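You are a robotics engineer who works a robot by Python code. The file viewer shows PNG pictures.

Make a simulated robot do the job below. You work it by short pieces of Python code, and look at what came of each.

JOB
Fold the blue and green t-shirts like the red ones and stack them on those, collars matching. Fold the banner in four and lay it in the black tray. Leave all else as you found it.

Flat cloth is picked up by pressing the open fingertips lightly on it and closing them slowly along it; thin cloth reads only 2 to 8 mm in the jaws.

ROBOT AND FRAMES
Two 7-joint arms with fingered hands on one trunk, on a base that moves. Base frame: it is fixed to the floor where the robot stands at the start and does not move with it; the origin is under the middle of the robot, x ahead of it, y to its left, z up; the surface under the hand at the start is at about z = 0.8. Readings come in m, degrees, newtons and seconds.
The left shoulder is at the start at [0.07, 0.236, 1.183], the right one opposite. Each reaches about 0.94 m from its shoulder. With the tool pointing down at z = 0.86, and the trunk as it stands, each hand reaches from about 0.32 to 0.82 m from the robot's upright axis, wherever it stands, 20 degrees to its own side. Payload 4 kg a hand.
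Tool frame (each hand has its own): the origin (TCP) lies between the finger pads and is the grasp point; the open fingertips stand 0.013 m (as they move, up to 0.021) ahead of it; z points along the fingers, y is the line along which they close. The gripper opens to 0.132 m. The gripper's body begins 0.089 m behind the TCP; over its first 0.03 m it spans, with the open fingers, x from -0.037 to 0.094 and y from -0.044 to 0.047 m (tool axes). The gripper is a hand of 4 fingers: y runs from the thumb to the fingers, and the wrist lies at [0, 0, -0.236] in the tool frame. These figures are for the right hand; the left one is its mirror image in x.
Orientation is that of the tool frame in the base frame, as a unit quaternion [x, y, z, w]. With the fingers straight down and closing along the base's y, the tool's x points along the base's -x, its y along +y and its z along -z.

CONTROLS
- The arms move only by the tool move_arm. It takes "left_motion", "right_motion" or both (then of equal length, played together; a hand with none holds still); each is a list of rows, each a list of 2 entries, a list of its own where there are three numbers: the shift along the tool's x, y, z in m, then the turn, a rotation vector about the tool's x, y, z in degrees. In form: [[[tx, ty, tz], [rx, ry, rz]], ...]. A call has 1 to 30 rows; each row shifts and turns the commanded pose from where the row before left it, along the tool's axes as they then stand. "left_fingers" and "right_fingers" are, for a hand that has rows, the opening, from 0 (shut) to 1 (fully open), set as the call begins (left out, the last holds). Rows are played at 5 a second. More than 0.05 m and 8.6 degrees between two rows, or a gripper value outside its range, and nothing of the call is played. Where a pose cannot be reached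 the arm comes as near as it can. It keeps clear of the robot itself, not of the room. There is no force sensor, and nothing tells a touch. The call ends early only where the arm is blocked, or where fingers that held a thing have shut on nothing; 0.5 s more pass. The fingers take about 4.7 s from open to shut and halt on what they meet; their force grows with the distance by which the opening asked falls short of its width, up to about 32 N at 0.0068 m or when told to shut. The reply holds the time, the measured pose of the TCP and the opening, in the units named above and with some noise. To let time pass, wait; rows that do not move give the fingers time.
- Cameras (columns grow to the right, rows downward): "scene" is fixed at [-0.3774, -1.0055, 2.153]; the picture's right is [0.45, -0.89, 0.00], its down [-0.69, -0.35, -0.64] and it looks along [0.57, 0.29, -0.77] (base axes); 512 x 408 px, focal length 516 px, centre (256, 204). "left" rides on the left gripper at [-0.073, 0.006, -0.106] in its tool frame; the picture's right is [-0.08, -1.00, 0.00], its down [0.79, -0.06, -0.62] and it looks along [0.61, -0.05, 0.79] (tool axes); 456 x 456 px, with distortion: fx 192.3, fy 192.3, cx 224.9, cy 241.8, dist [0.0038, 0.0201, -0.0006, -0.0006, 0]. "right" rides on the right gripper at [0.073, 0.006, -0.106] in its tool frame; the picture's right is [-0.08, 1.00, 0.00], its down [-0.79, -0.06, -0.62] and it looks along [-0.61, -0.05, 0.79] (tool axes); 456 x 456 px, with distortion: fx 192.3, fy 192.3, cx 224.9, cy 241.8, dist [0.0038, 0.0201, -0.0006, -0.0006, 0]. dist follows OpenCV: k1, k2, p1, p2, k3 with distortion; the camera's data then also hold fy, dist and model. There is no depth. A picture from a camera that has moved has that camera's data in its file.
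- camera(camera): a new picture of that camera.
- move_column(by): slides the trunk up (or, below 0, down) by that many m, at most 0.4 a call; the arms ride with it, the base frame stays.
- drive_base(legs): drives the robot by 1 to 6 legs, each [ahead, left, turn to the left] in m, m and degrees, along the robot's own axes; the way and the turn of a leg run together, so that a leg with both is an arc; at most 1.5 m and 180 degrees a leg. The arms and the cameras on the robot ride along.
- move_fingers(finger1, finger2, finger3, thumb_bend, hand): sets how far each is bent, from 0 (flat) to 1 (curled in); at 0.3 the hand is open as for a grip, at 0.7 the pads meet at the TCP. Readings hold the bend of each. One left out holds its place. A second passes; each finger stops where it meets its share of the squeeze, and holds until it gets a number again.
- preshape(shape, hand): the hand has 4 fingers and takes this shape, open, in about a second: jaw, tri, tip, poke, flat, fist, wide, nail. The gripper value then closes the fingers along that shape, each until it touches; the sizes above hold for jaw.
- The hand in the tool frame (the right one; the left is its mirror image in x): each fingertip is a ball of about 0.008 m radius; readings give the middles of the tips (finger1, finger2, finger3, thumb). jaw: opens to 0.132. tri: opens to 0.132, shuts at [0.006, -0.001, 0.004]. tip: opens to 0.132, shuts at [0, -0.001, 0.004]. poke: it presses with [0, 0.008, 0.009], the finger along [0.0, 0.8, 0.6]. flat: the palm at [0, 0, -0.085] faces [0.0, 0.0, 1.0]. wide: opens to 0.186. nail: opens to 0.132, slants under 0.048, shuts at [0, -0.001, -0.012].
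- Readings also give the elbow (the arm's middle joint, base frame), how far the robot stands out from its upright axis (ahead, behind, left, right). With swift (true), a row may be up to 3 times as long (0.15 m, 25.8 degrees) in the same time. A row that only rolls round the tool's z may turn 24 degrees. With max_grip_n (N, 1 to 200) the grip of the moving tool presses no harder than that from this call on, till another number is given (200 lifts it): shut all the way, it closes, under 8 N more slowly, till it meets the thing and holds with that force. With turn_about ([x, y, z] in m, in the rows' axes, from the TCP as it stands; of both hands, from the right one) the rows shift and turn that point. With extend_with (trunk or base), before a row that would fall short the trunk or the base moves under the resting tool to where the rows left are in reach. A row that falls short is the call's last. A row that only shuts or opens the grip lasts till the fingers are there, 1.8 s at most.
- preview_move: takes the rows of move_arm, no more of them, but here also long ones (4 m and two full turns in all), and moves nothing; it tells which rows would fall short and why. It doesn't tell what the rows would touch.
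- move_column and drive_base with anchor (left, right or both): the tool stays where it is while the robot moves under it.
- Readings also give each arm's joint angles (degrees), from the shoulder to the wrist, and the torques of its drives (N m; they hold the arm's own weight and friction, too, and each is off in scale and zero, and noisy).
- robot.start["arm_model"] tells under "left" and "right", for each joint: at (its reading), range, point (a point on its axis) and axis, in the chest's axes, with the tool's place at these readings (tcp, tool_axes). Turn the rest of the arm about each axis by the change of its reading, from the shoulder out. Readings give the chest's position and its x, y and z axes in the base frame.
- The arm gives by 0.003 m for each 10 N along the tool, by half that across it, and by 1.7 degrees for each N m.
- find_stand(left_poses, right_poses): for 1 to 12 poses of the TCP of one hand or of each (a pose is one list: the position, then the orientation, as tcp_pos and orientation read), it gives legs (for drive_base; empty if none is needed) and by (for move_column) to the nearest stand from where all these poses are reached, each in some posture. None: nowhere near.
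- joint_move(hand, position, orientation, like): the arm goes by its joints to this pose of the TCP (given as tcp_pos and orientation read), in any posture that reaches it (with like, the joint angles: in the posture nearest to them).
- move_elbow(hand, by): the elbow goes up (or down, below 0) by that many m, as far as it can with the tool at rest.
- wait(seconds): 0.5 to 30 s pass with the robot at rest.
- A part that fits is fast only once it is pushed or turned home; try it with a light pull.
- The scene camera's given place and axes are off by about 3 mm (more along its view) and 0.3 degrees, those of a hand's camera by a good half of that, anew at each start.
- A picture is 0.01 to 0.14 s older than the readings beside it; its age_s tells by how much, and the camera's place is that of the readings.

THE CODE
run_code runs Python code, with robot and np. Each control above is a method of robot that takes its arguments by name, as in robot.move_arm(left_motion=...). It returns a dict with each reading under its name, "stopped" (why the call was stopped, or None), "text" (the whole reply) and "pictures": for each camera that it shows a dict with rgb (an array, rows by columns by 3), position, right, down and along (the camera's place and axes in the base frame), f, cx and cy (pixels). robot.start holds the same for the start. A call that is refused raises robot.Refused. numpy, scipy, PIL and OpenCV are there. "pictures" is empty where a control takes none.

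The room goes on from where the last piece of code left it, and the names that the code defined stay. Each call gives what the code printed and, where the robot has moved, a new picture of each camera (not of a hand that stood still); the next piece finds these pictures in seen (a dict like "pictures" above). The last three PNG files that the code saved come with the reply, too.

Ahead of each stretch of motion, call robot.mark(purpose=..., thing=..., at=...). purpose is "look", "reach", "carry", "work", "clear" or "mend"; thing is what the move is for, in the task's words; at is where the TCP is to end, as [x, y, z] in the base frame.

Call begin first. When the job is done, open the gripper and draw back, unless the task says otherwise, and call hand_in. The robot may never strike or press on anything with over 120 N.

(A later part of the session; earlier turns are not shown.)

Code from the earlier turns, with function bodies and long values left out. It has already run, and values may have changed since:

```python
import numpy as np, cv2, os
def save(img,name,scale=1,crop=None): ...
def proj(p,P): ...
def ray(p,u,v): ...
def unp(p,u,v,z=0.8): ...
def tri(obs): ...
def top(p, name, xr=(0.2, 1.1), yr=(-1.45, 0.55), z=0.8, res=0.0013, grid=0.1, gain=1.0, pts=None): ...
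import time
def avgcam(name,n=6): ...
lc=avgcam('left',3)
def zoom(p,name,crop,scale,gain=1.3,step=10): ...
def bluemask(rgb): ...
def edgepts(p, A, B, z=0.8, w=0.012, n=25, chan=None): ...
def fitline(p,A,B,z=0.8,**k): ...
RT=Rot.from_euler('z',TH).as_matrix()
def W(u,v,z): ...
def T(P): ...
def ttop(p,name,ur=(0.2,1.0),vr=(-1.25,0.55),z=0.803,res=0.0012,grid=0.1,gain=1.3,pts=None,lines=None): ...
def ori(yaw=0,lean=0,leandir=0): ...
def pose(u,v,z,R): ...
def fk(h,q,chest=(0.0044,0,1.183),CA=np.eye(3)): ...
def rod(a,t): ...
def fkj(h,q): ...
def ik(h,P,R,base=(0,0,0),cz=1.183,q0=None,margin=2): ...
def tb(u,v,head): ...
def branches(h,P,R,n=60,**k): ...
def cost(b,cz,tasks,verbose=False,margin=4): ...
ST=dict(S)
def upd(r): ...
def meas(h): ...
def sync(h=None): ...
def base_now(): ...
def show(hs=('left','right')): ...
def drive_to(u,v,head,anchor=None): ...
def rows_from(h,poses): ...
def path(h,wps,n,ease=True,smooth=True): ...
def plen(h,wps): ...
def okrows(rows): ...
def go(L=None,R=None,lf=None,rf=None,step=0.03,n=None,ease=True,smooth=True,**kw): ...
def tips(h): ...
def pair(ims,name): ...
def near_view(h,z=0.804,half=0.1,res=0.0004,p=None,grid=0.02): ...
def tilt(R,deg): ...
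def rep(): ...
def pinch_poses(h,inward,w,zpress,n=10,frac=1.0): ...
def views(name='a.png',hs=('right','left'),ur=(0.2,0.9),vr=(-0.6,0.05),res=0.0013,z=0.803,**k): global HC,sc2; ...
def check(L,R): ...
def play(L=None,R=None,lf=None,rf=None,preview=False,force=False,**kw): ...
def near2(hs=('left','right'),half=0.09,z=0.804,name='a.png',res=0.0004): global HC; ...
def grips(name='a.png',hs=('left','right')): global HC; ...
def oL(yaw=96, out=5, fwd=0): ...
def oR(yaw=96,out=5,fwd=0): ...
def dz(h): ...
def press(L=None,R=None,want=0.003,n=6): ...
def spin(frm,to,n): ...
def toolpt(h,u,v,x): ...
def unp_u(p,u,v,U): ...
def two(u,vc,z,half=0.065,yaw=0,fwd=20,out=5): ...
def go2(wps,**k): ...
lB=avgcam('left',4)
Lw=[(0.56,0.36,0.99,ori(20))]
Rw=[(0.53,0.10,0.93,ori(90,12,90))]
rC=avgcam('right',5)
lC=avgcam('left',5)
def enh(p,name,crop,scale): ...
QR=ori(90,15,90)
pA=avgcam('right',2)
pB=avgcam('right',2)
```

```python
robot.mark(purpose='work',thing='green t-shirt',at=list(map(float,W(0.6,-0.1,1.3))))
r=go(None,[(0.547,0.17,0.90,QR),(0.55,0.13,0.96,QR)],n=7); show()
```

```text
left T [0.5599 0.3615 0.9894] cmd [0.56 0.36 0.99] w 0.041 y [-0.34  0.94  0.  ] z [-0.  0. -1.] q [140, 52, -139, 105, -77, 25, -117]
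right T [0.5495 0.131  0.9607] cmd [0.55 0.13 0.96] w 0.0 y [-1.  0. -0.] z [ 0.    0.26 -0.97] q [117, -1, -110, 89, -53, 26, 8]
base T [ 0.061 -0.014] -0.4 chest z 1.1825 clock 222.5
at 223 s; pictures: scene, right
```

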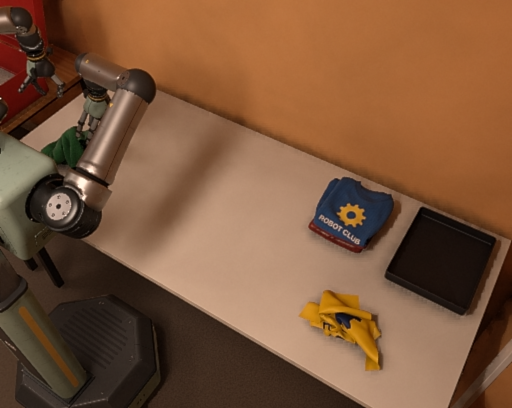

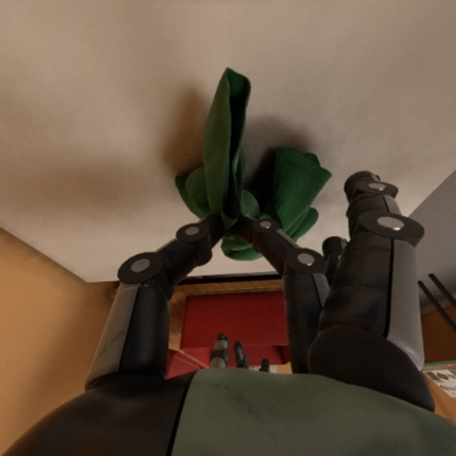

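```python
def ikq(h,p,R,q0=None,margin=3,b=None,cz=None):
    q,e,ea,pts=ik(h,W(*p),R,b or base_now(),cz or ST['chest position'][2],q0=ST[h+'_joint angles'] if q0 is None else q0,margin=margin)
    return q.round(0).astype(int).tolist(),round(e,3),round(ea,1),T(pts[3]).round(2)
for R,nm in ((ori(90,60,45),'90,60,45'),(ori(135,70,45),'135,70,45'),(ori(90,75,20),'90,75,20'),(ori(180,75,20),'180,75,20'),(ori(120,75,30),'120,75,30')):
    print(nm,ikq('right',(0.62,-0.08,1.42),R))
for R,nm in ((ori(0,60,-60),'0,60,-60'),(ori(-45,70,-60),'-45,70,-60'),(ori(-70,75,-70),'-70,75,-70'),(ori(90,50,-90),'90,50,-90'),(ori(30,70,-60),'30,70,-60')):
    print(nm,ikq('left',(0.52,0.2,1.1),R),'cam axis',T(R.apply([0.61,-0.05,0.79])).round(2))
```

```text
90,60,45 ([133, 41, -75, 95, -70, 18, -15], np.float64(0.0), np.float64(0.0), array([ 0.33, -0.46,  1.38]))
135,70,45 ([122, 47, -64, 104, -65, 8, -58], np.float64(0.0), np.float64(0.0), array([ 0.34, -0.48,  1.33]))
90,75,20 ([141, 40, -82, 114, -72, -12, -7], np.float64(0.0), np.float64(0.0), array([ 0.3 , -0.45,  1.41]))
180,75,20 ([143, 40, -85, 114, -70, -11, -97], np.float64(0.0), np.float64(0.0), array([ 0.3 , -0.45,  1.41]))
120,75,30 ([134, 46, -76, 114, -64, -7, -39], np.float64(0.0), np.float64(0.0), array([ 0.31, -0.48,  1.37]))
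0,60,-60 ([149, 97, -128, 134, -48, 24, -122], np.float64(0.0), np.float64(0.0), array([0.14, 0.57, 1.16])) cam axis [-0.2  -0.76 -0.62]
-45,70,-60 ([67, 102, -65, 135, -18, 25, -169], np.float64(0.0), np.float64(0.0), array([0.1 , 0.57, 1.21])) cam axis [ 0.09 -0.58 -0.81]
-70,75,-70 ([-22, 144, -32, 124, 66, 32, -169], np.float64(0.003), np.float64(1.4), array([0.26, 0.44, 1.42])) cam axis [ 0.16 -0.59 -0.79]
90,50,-90 ([130, 75, -114, 114, -56, 50, -28], np.float64(0.0), np.float64(0.0), array([0.23, 0.55, 1.25])) cam axis [ 0.05 -1.   -0.04]
30,70,-60 ([136, 103, -123, 135, -37, 24, -97], np.float64(0.0), np.float64(0.0), array([0.11, 0.57, 1.13])) cam axis [-0.15 -0.96 -0.22]
at 223 s; pictures: none, as the robot has not moved
```

```python
Rw=[(0.57,0.06,1.10,ori(95,30,70)),(0.60,-0.03,1.28,ori(108,55,45)),(0.62,-0.08,1.42,ori(120,75,30))]
Lw=[(0.54,0.33,1.05,ori(20,25,-60)),(0.52,0.28,1.10,ori(25,55,-60))]
r=go(Lw,Rw,lf=0.08,n=24); show()
time.sleep(2.5)
sc2=avgcam('scene',4); lC=avgcam('left',4)
pair([zoom(sc2,None,(90,20,260,240),4,gain=2.0),zoom(lC,None,(40,0,420,400),2.2,gain=2.0,step=20)],'a.png')
```

```text
left T [0.52   0.2814 1.1001] cmd [0.52 0.28 1.1 ] w 0.0778 y [-0.21  0.54 -0.82] z [ 0.41 -0.71 -0.57] q [150, 99, -122, 124, -64, 32, -109]
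right T [ 0.6208 -0.0779  1.4205] cmd [ 0.62 -0.08  1.42] w 0.0 y [-0.22 -0.13 -0.97] z [ 0.84  0.48 -0.26] q [151, 46, -98, 114, -51, -2, -35]
base T [ 0.061 -0.014] -0.4 chest z 1.1836 clock 230.2
at 234 s; pictures: scene, right, left, a.png
```

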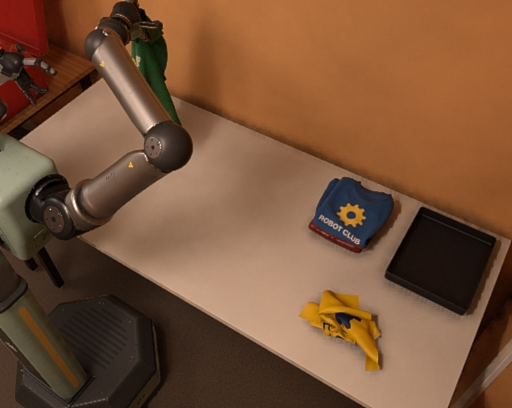

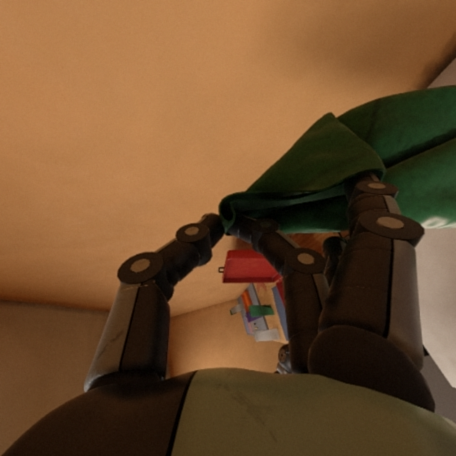

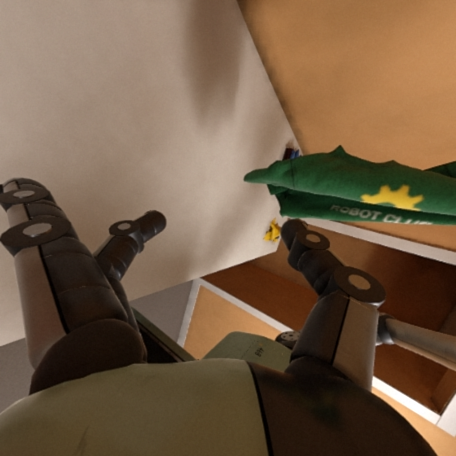

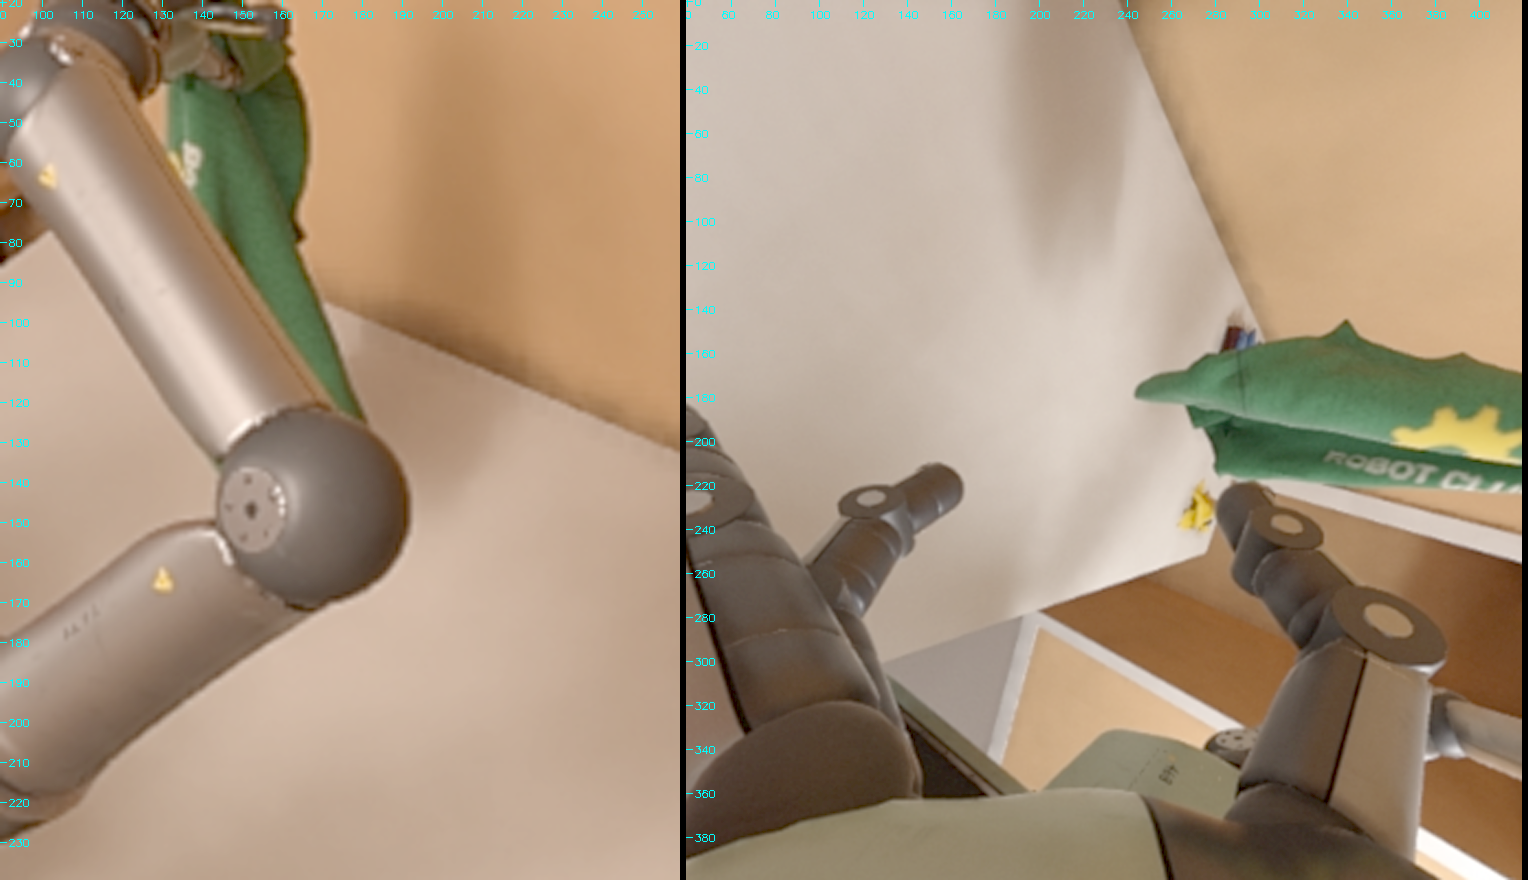

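```python
def vview(p,c,az,wr=(-0.2,0.2),zr=(0.8,1.5),res=0.001,gain=2.0,grid=0.05):
    """upright view on the vertical plane through c=(u,v); az: table direction (deg) in which one looks"""
    a=np.radians(az); rt=np.array([np.sin(a),-np.cos(a)])
    ss=np.arange(wr[0],wr[1],res); zs=np.arange(zr[1],zr[0],-res); Zg,Sg=np.meshgrid(zs,ss,indexing='ij')
    P=np.stack([c[0]+Sg.ravel()*rt[0],c[1]+Sg.ravel()*rt[1],Zg.ravel()],1)@RT.T
    uv=np.nan_to_num(proj(p,P).reshape(*Zg.shape,2),nan=-100).clip(-1000,2000).astype(np.float32)
    im=cv2.remap(np.ascontiguousarray(p['rgb']),uv[...,0],uv[...,1],cv2.INTER_CUBIC); im=(255*(im/255.)**(1/gain)).astype(np.uint8)
    for z in np.arange(np.ceil(zr[0]/grid)*grid,zr[1],grid):
        r_=int((zr[1]-z)/res); cv2.line(im,(0,r_),(8,r_),(0,255,255),1); cv2.putText(im,'%.2f'%z,(10,r_+4),0,0.4,(0,255,255),1)
    for s in np.arange(np.ceil(wr[0]/grid)*grid,wr[1],grid):
        c_=int((s-wr[0])/res); cv2.line(im,(c_,0),(c_,8),(0,255,255),1); cv2.putText(im,'%.2f'%s,(c_-14,20),0,0.4,(0,255,255),1)
    return im
rC=avgcam('right',3)
pair([vview(lC,(0.62,-0.08),-80,res=0.0008),vview(sc2,(0.62,-0.08),45,res=0.0008),vview(rC,(0.62,-0.08),50,res=0.0008)],'a.png')
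zoom(lC,'b.png',(230,130,456,240),6,gain=2.2,step=20)
```

```text
at 234 s; pictures: a.png, b.png
```

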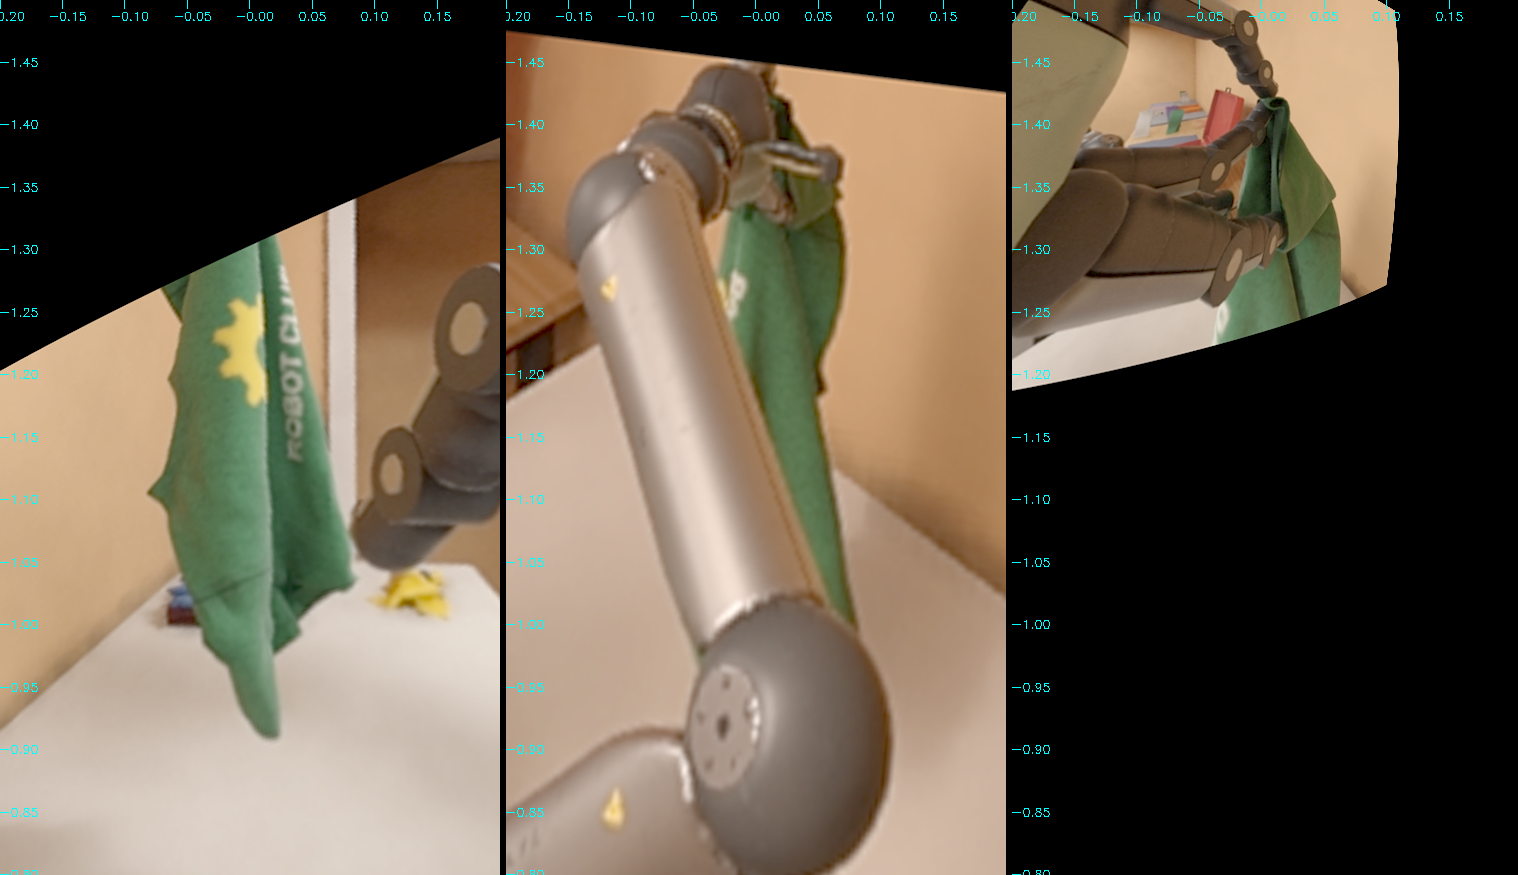

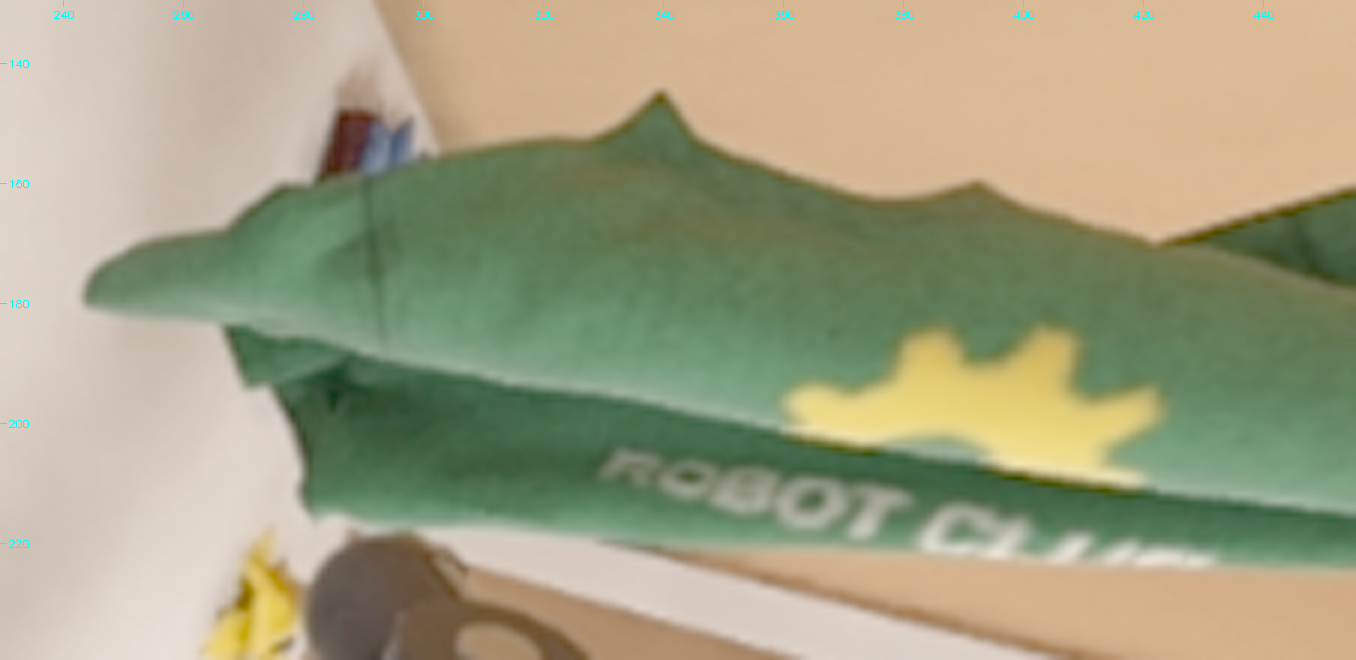

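```python
robot.mark(purpose='work',thing='green t-shirt',at=list(map(float,W(0.58,0.04,0.85))))
Rw=[(0.61,-0.30,1.39,ori(115,70,20)),(0.59,-0.47,1.35,ori(110,62,10))]
r=go(None,Rw,step=0.025); time.sleep(1.5)
sc2=avgcam('scene',3); zoom(sc2,'a.png',(170,60,330,280),4,gain=2.0)
Rw=[(0.59,-0.445,1.29,ori(110,58,10)),(0.585,-0.33,1.19,ori(108,45,15)),(0.58,-0.15,1.02,ori(105,28,30)),(0.58,-0.03,0.90,ori(100,15,60)),(0.58,0.04,0.85,ori(100,10,80))]
Lw=[(0.56,0.30,1.08,ori(55,30,-70)),(0.60,0.30,1.06,ori(80,10,-90))]
print(go(Lw,Rw,preview=True))
```

```text
PREVIEW ok
True
at 240 s; pictures: scene, right, a.png
```

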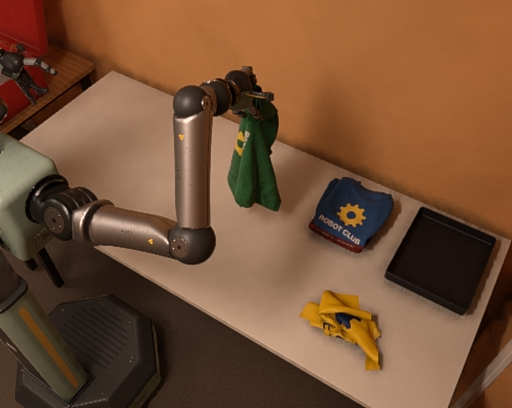

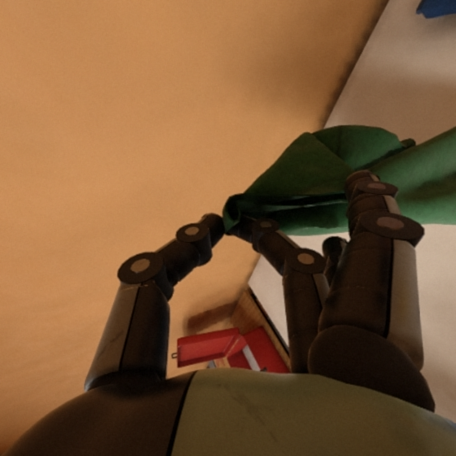

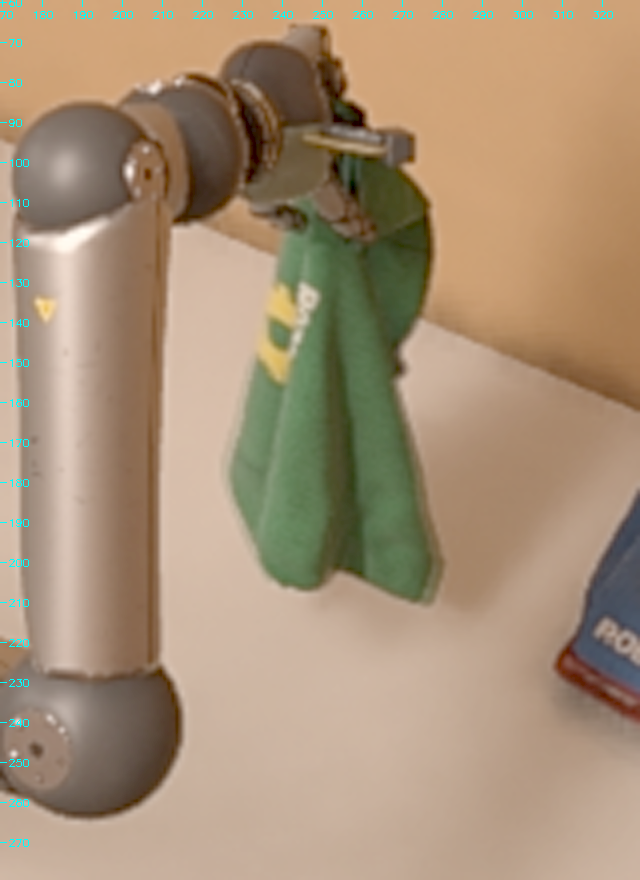

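```python
r=go(Lw,Rw,lf=0.1,step=0.028); show()
sc2=avgcam('scene',4); HC={h:avgcam(h,3) for h in ('left','right')}
pair([ttop(q,None,ur=(0.3,0.85),vr=(-0.6,0.12),res=0.001,grid=0.05,z=0.815,gain=2) for q in (sc2,HC['left'])],'a.png')
```

```text
left T [0.6002 0.3017 1.06  ] cmd [0.6  0.3  1.06] w 0.0986 y [-0.99  0.17 -0.03] z [ 0.   -0.18 -0.98] q [139, 46, -131, 94, -78, 39, -58]
right T [0.5804 0.0405 0.8502] cmd [0.58 0.04 0.85] w 0.0 y [-0.98 -0.17 -0.06] z [ 0.03  0.17 -0.98] q [102, 7, -111, 90, -60, 11, -15]
base T [ 0.061 -0.014] -0.4 chest z 1.1835 clock 246.7
at 252 s; pictures: scene, right, left, a.png
```

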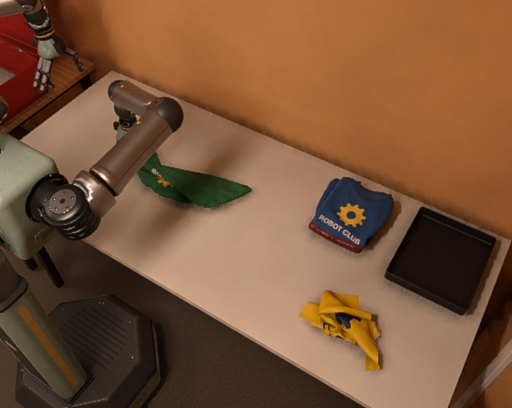

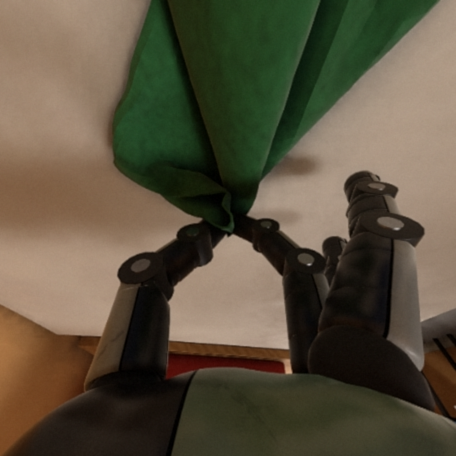

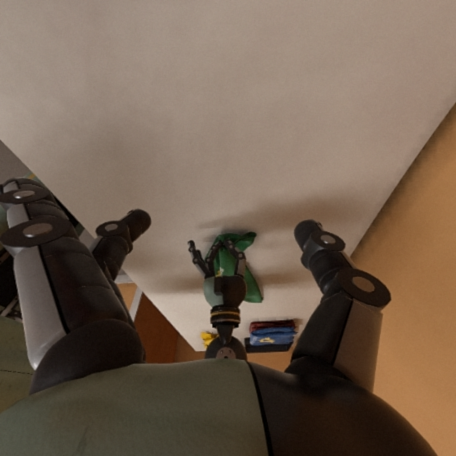

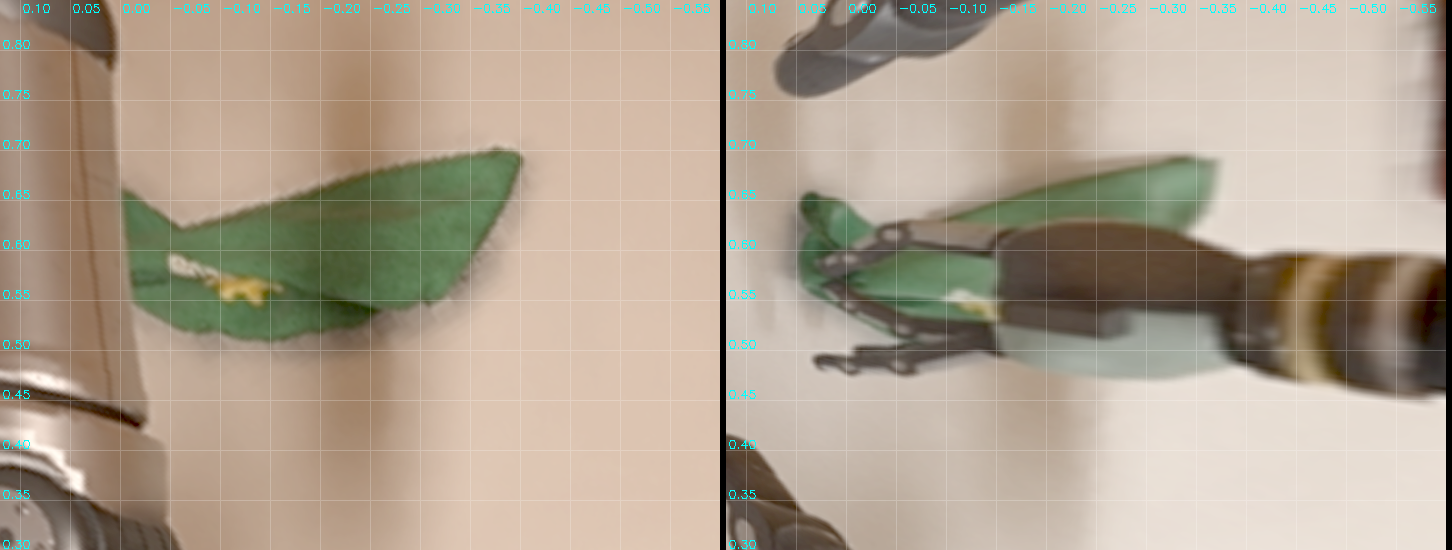

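```python
robot.mark(purpose='reach',thing='green t-shirt',at=list(map(float,W(0.675,-0.37,0.815))))
r=go(None,[(0.58,0.04,0.845)],rf=0.044,n=6,ease=False)
r=go(None,[(0.58,0.035,0.90,ori(95,5,80)),(0.60,-0.12,0.95,ori(70)),(0.64,-0.33,0.92,ori(40))],step=0.028); show()
sc2=avgcam('scene',4); rC=avgcam('right',4)
pair([ttop(q,None,ur=(0.42,0.8),vr=(-0.48,0.12),res=0.0008,grid=0.05,z=0.812,gain=2.2) for q in (sc2,rC)],'a.png')
```

```text
left T [0.5999 0.3007 1.0602] cmd [0.6  0.3  1.06] w 0.0986 y [-0.99  0.17 -0.03] z [ 0.   -0.18 -0.98] q [139, 46, -131, 93, -78, 39, -59]
right T [ 0.6408 -0.3293  0.9217] cmd [ 0.64 -0.33  0.92] w 0.0443 y [-0.64  0.77 -0.  ] z [-0.   -0.01 -1.  ] q [118, 39, -126, 88, -73, 21, 5]
base T [ 0.061 -0.014] -0.4 chest z 1.1826 clock 258.7
at 259 s; pictures: scene, right, a.png
```

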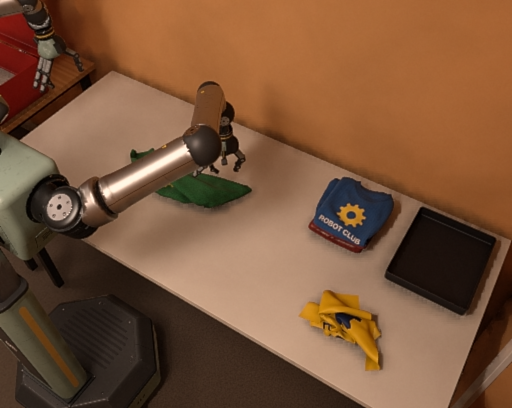

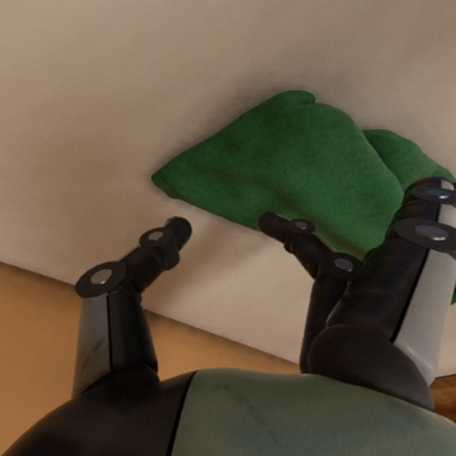

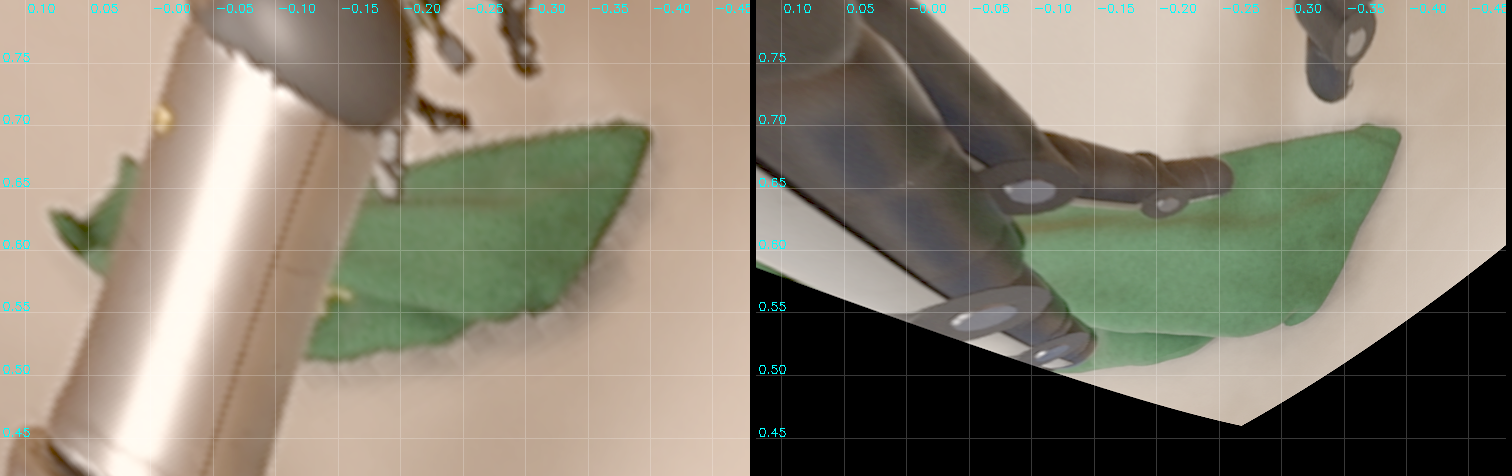

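```python
pair([zoom(rC,None,(140,80,340,240),4.5,gain=2.4,step=20),enh(rC,None,(140,80,290,240),4.2)],'a.png')
zoom(sc2,'b.png',(170,160,265,220),12,gain=2.2)
```

```text
at 259 s; pictures: a.png, b.png
```

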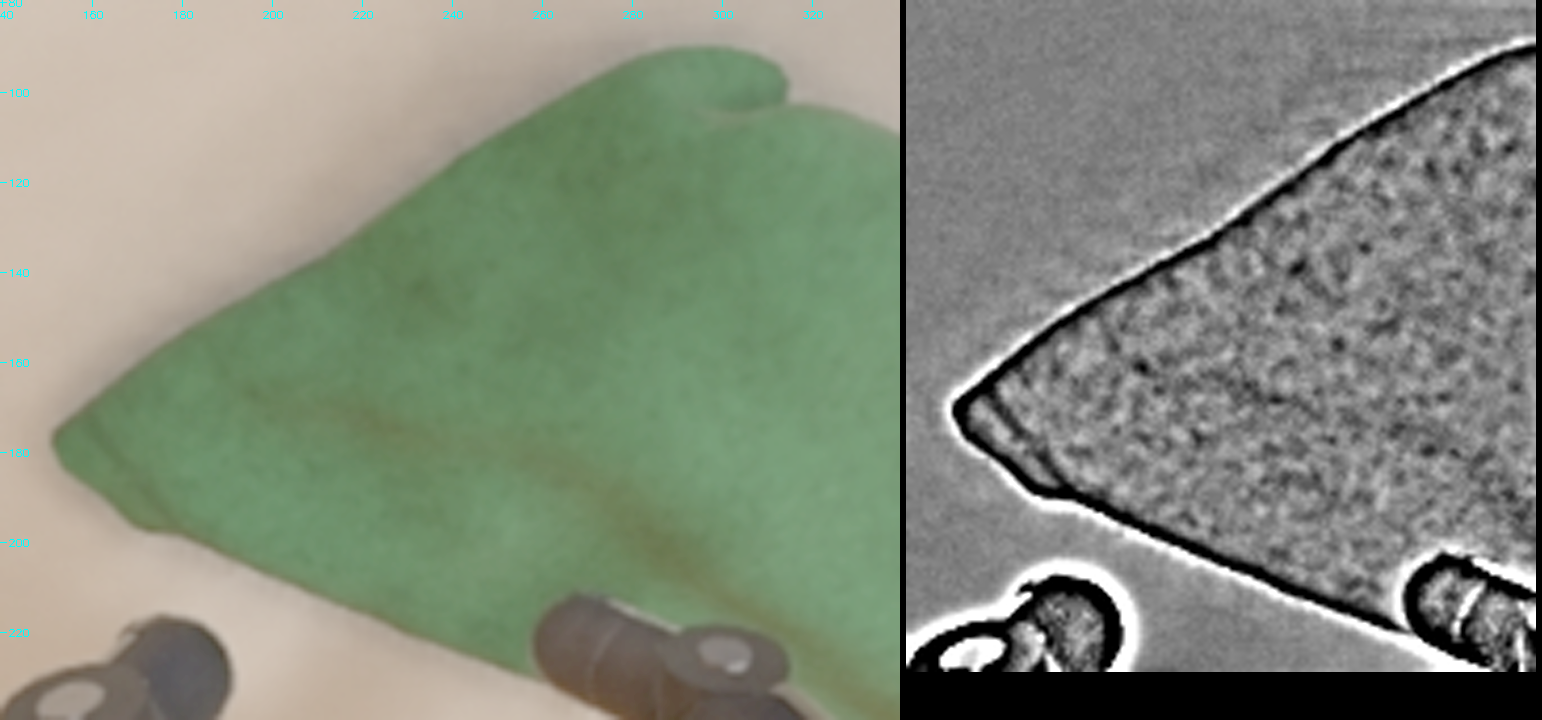

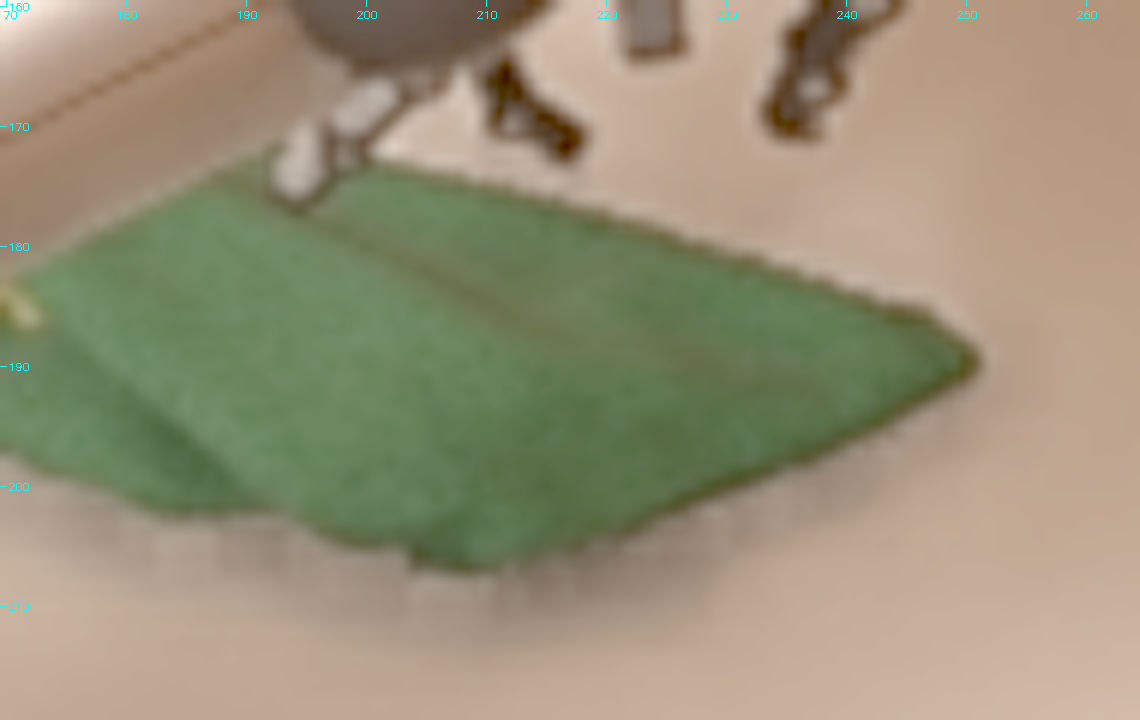

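```python
RR=tilt(ori(42),-2)
r=go(None,[(0.667,-0.363,0.85,RR)],n=6); near2(hs=('right',),half=0.08,z=0.808)
Z=press(None,(0.667,-0.363,0.815,RR),want=0.0035,n=5)
r=play(None,pinch_poses('right',(-0.67,0.74),0.044,Z['right'],n=10,frac=0.6),rf=0,max_grip_n=14); rep(); grips('b.png',hs=('right',))
```

```text
right z 0.8150 lag 2.0; 
left dz -0.0 z 1.0600 w 0.0986 tipz [-0.0128  0.0054 -0.0116  0.0042] tq [19.42, -6.16, 9.45, -4.74, 0.21, -0.17, 0.14]
right dz 5.2 z 0.8135 w 0.0007 tipz [-0.0121  0.0053 -0.0105  0.0036] tq [18.38, -1.98, 4.12, -1.73, 0.08, 0.03, -0.1]
at 265 s; pictures: scene, right, a.png, b.png
```

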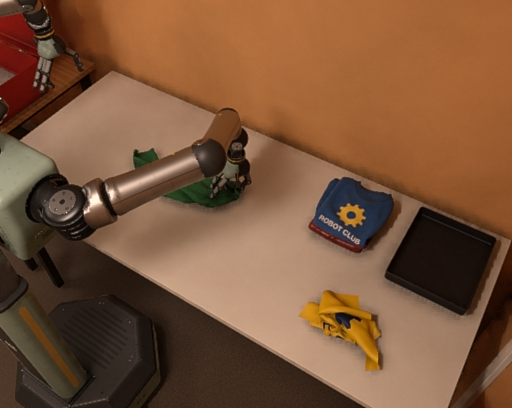

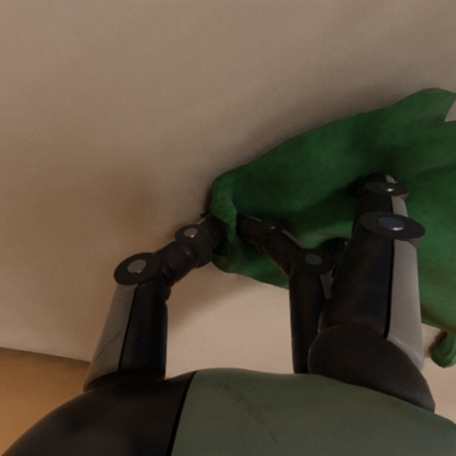

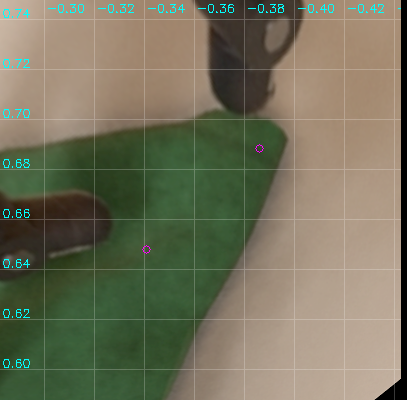

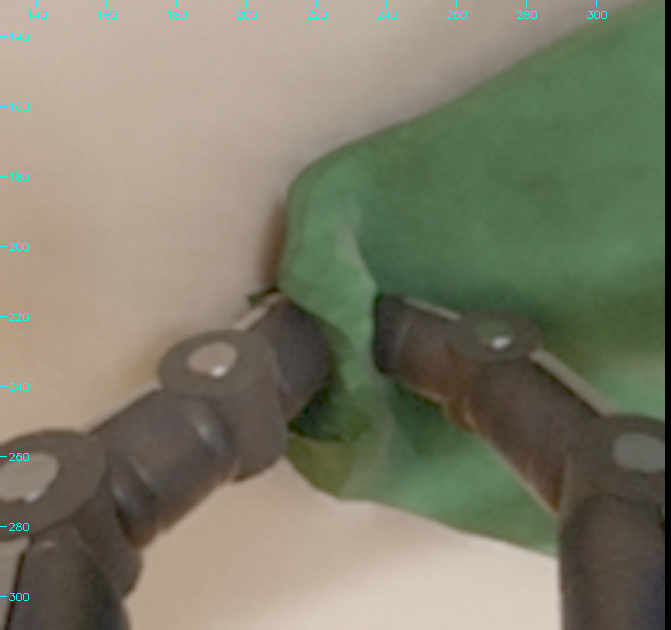

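```python
robot.mark(purpose='work',thing='green t-shirt',at=list(map(float,W(0.62,-0.30,1.44))))
Rw=[(0.655,-0.345,0.90,ori(50)),(0.64,-0.31,1.08,ori(85,20,10)),(0.63,-0.30,1.28,ori(130,50,15)),(0.62,-0.30,1.44,ori(165,72,15))]
Lw=[(0.56,0.18,1.08,ori(60,35,-75)),(0.54,0.02,1.08,ori(45,60,-70))]
r=go(Lw,Rw,lf=0.1,n=28); show(); time.sleep(2.5)
def hang(c,az=-85,name='a.png',zr=(0.8,1.5)):
    global sc2,HC
    sc2=avgcam('scene',4); HC={h:avgcam(h,3) for h in ('left','right')}
    pair([vview(HC['left'],c,az,res=0.0008,zr=zr),vview(sc2,c,38,res=0.0008,zr=zr),vview(HC['right'],c,15,res=0.0008,zr=zr)],name)
hang((0.62,-0.30))
```

```text
left T [0.5395 0.022  1.0805] cmd [0.54 0.02 1.08] w 0.0986 y [-0.55  0.28 -0.79] z [ 0.3  -0.81 -0.5 ] q [122, 63, -117, 133, -21, 8, -56]
right T [ 0.6216 -0.2982  1.441 ] cmd [ 0.62 -0.3   1.44] w 0.0014 y [ 0.07 -0.88 -0.48] z [ 0.92  0.24 -0.31] q [157, 63, -99, 108, -68, 4, -110]
base T [ 0.061 -0.014] -0.4 chest z 1.1839 clock 272.4
at 273 s; pictures: scene, right, left, a.png
```

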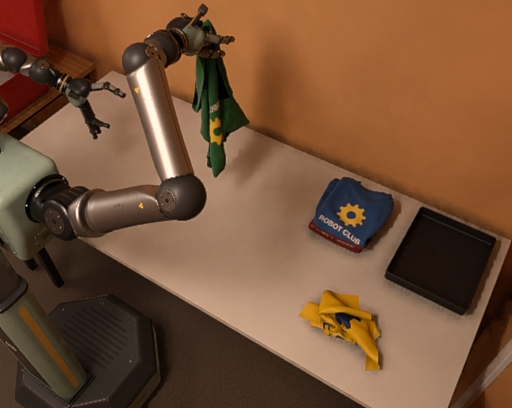

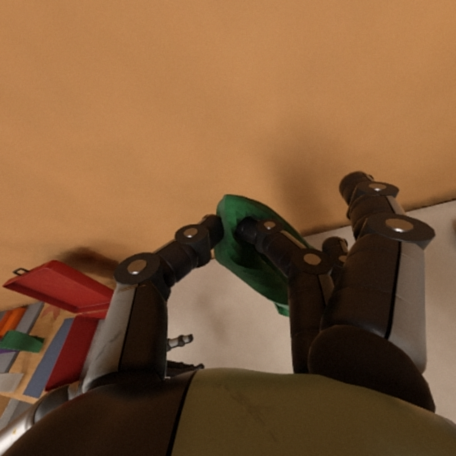

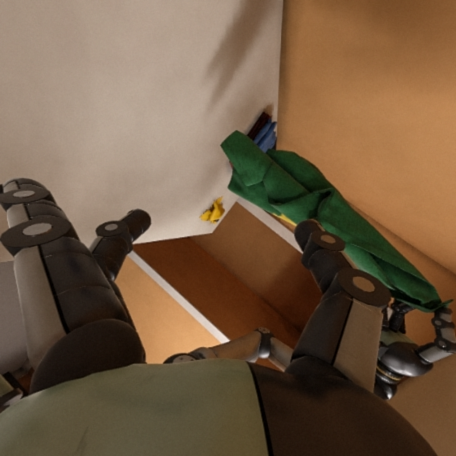

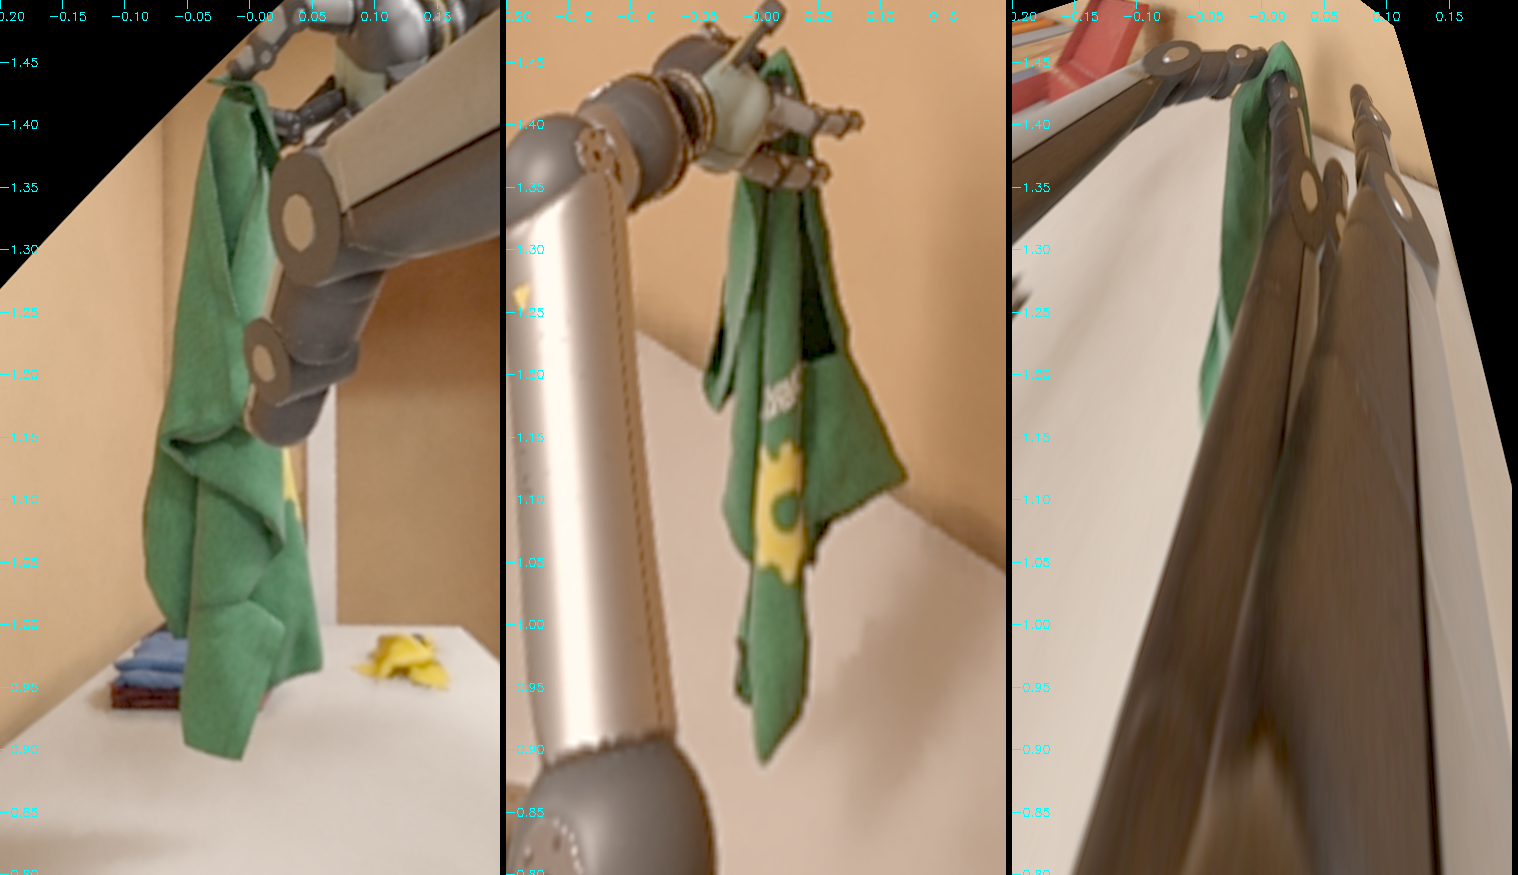

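```python
pair([vview(HC['left'],(0.62,-0.27),-85,wr=(-0.12,0.1),zr=(1.02,1.35),res=0.0004,gain=2.4,grid=0.02),zoom(sc2,None,(175,50,255,150),8,gain=2.4)],'a.png')
zoom(HC['left'],'b.png',(270,160,400,290),7,gain=2.4)
print(T(HC['left']['position']).round(3))
```

```text
[0.562 0.147 1.103]
at 273 s; pictures: a.png, b.png
```

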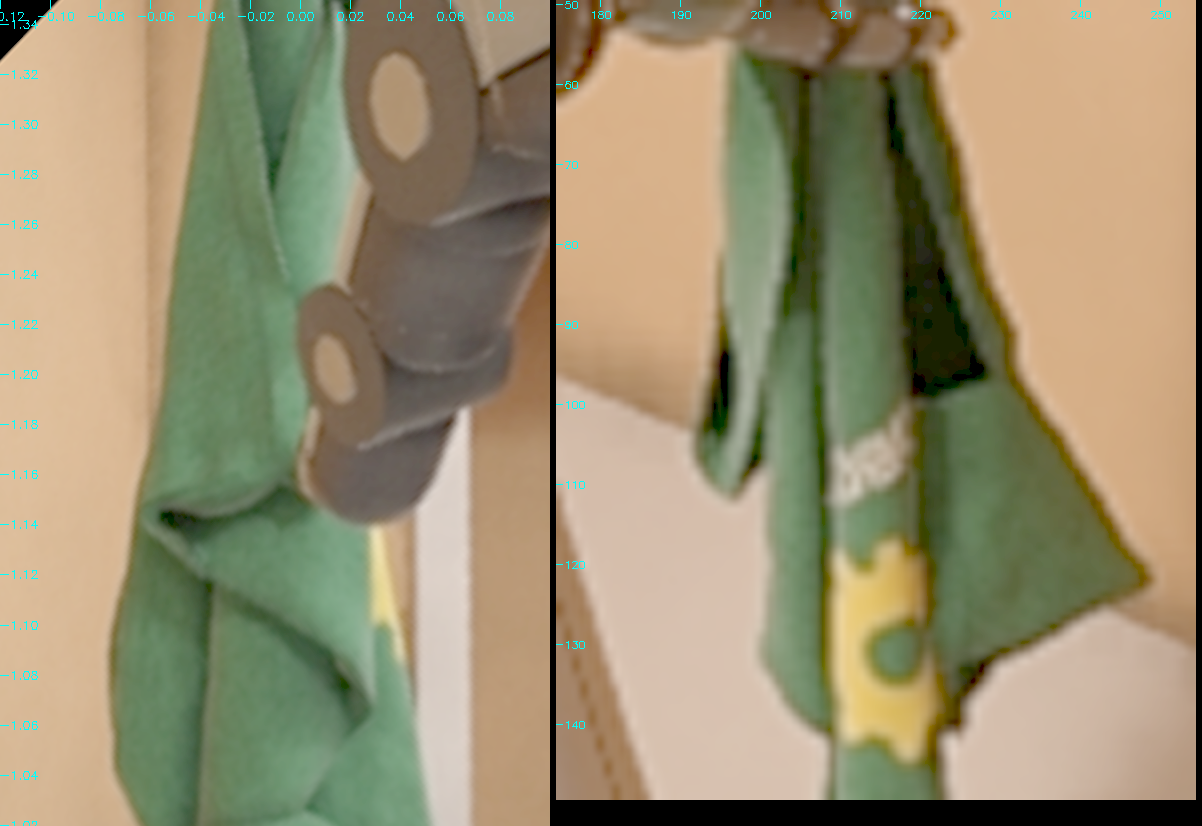

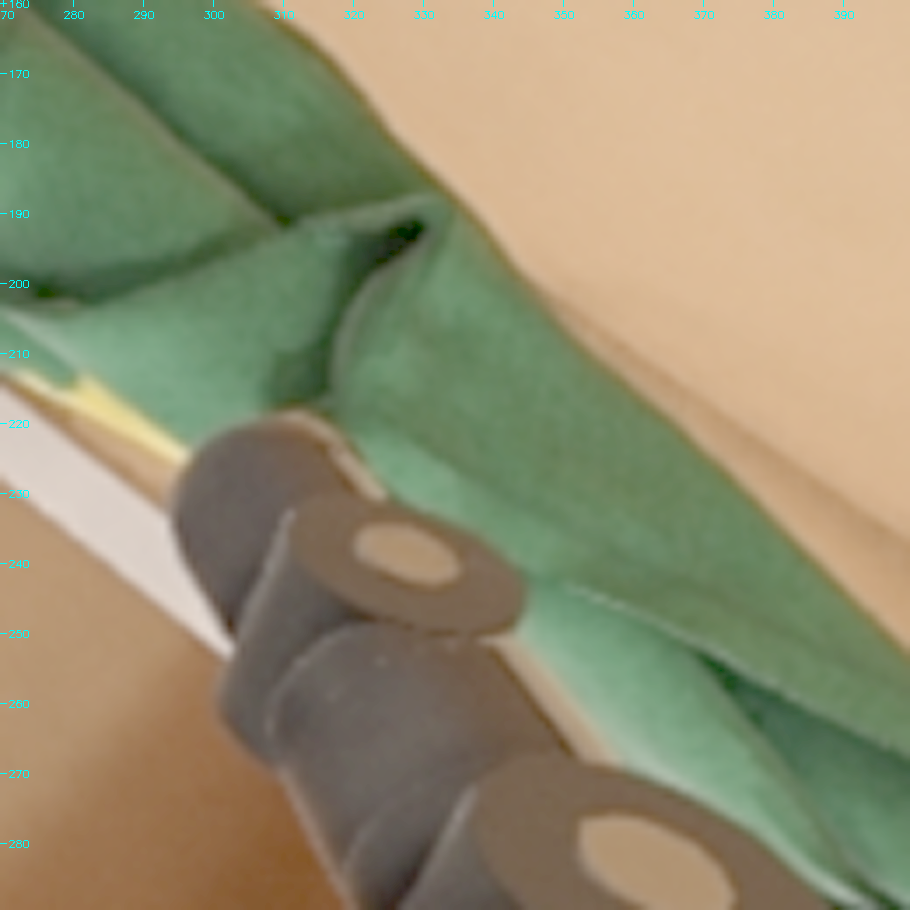

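```python
lA=HC['left']
robot.mark(purpose='reach',thing='green t-shirt',at=list(map(float,W(0.62,-0.26,1.175))))
QL=ori(-35,70,-40)
print(ikq('left',(0.51,-0.16,1.20),QL),ikq('left',(0.62,-0.26,1.175),QL))
r=go([(0.51,-0.16,1.20,QL)],None,lf=0.04,n=14); show(['left'])
lB=avgcam('left',4)
pair([vview(lB,(0.62,-0.27),-40,wr=(-0.14,0.14),zr=(0.95,1.3),res=0.0004,gain=2.4,grid=0.02),zoom(lB,None,(130,60,330,280),4,gain=2.4,step=20)],'a.png')
```

```text
([147, 12, -103, 134, -48, -31, -84], np.float64(0.0), np.float64(0.0), array([0.33, 0.26, 1.47])) ([133, 0, -109, 106, -36, -31, -105], np.float64(0.0), np.float64(0.0), array([0.39, 0.19, 1.41]))
left T [ 0.5086 -0.1587  1.1997] cmd [ 0.51 -0.16  1.2 ] w 0.0403 y [ 0.62  0.78 -0.09] z [ 0.72 -0.61 -0.34] q [150, 12, -106, 134, -44, -31, -84]
base T [ 0.061 -0.014] -0.4 chest z 1.1833 clock 277.9
at 278 s; pictures: scene, left, a.png
```

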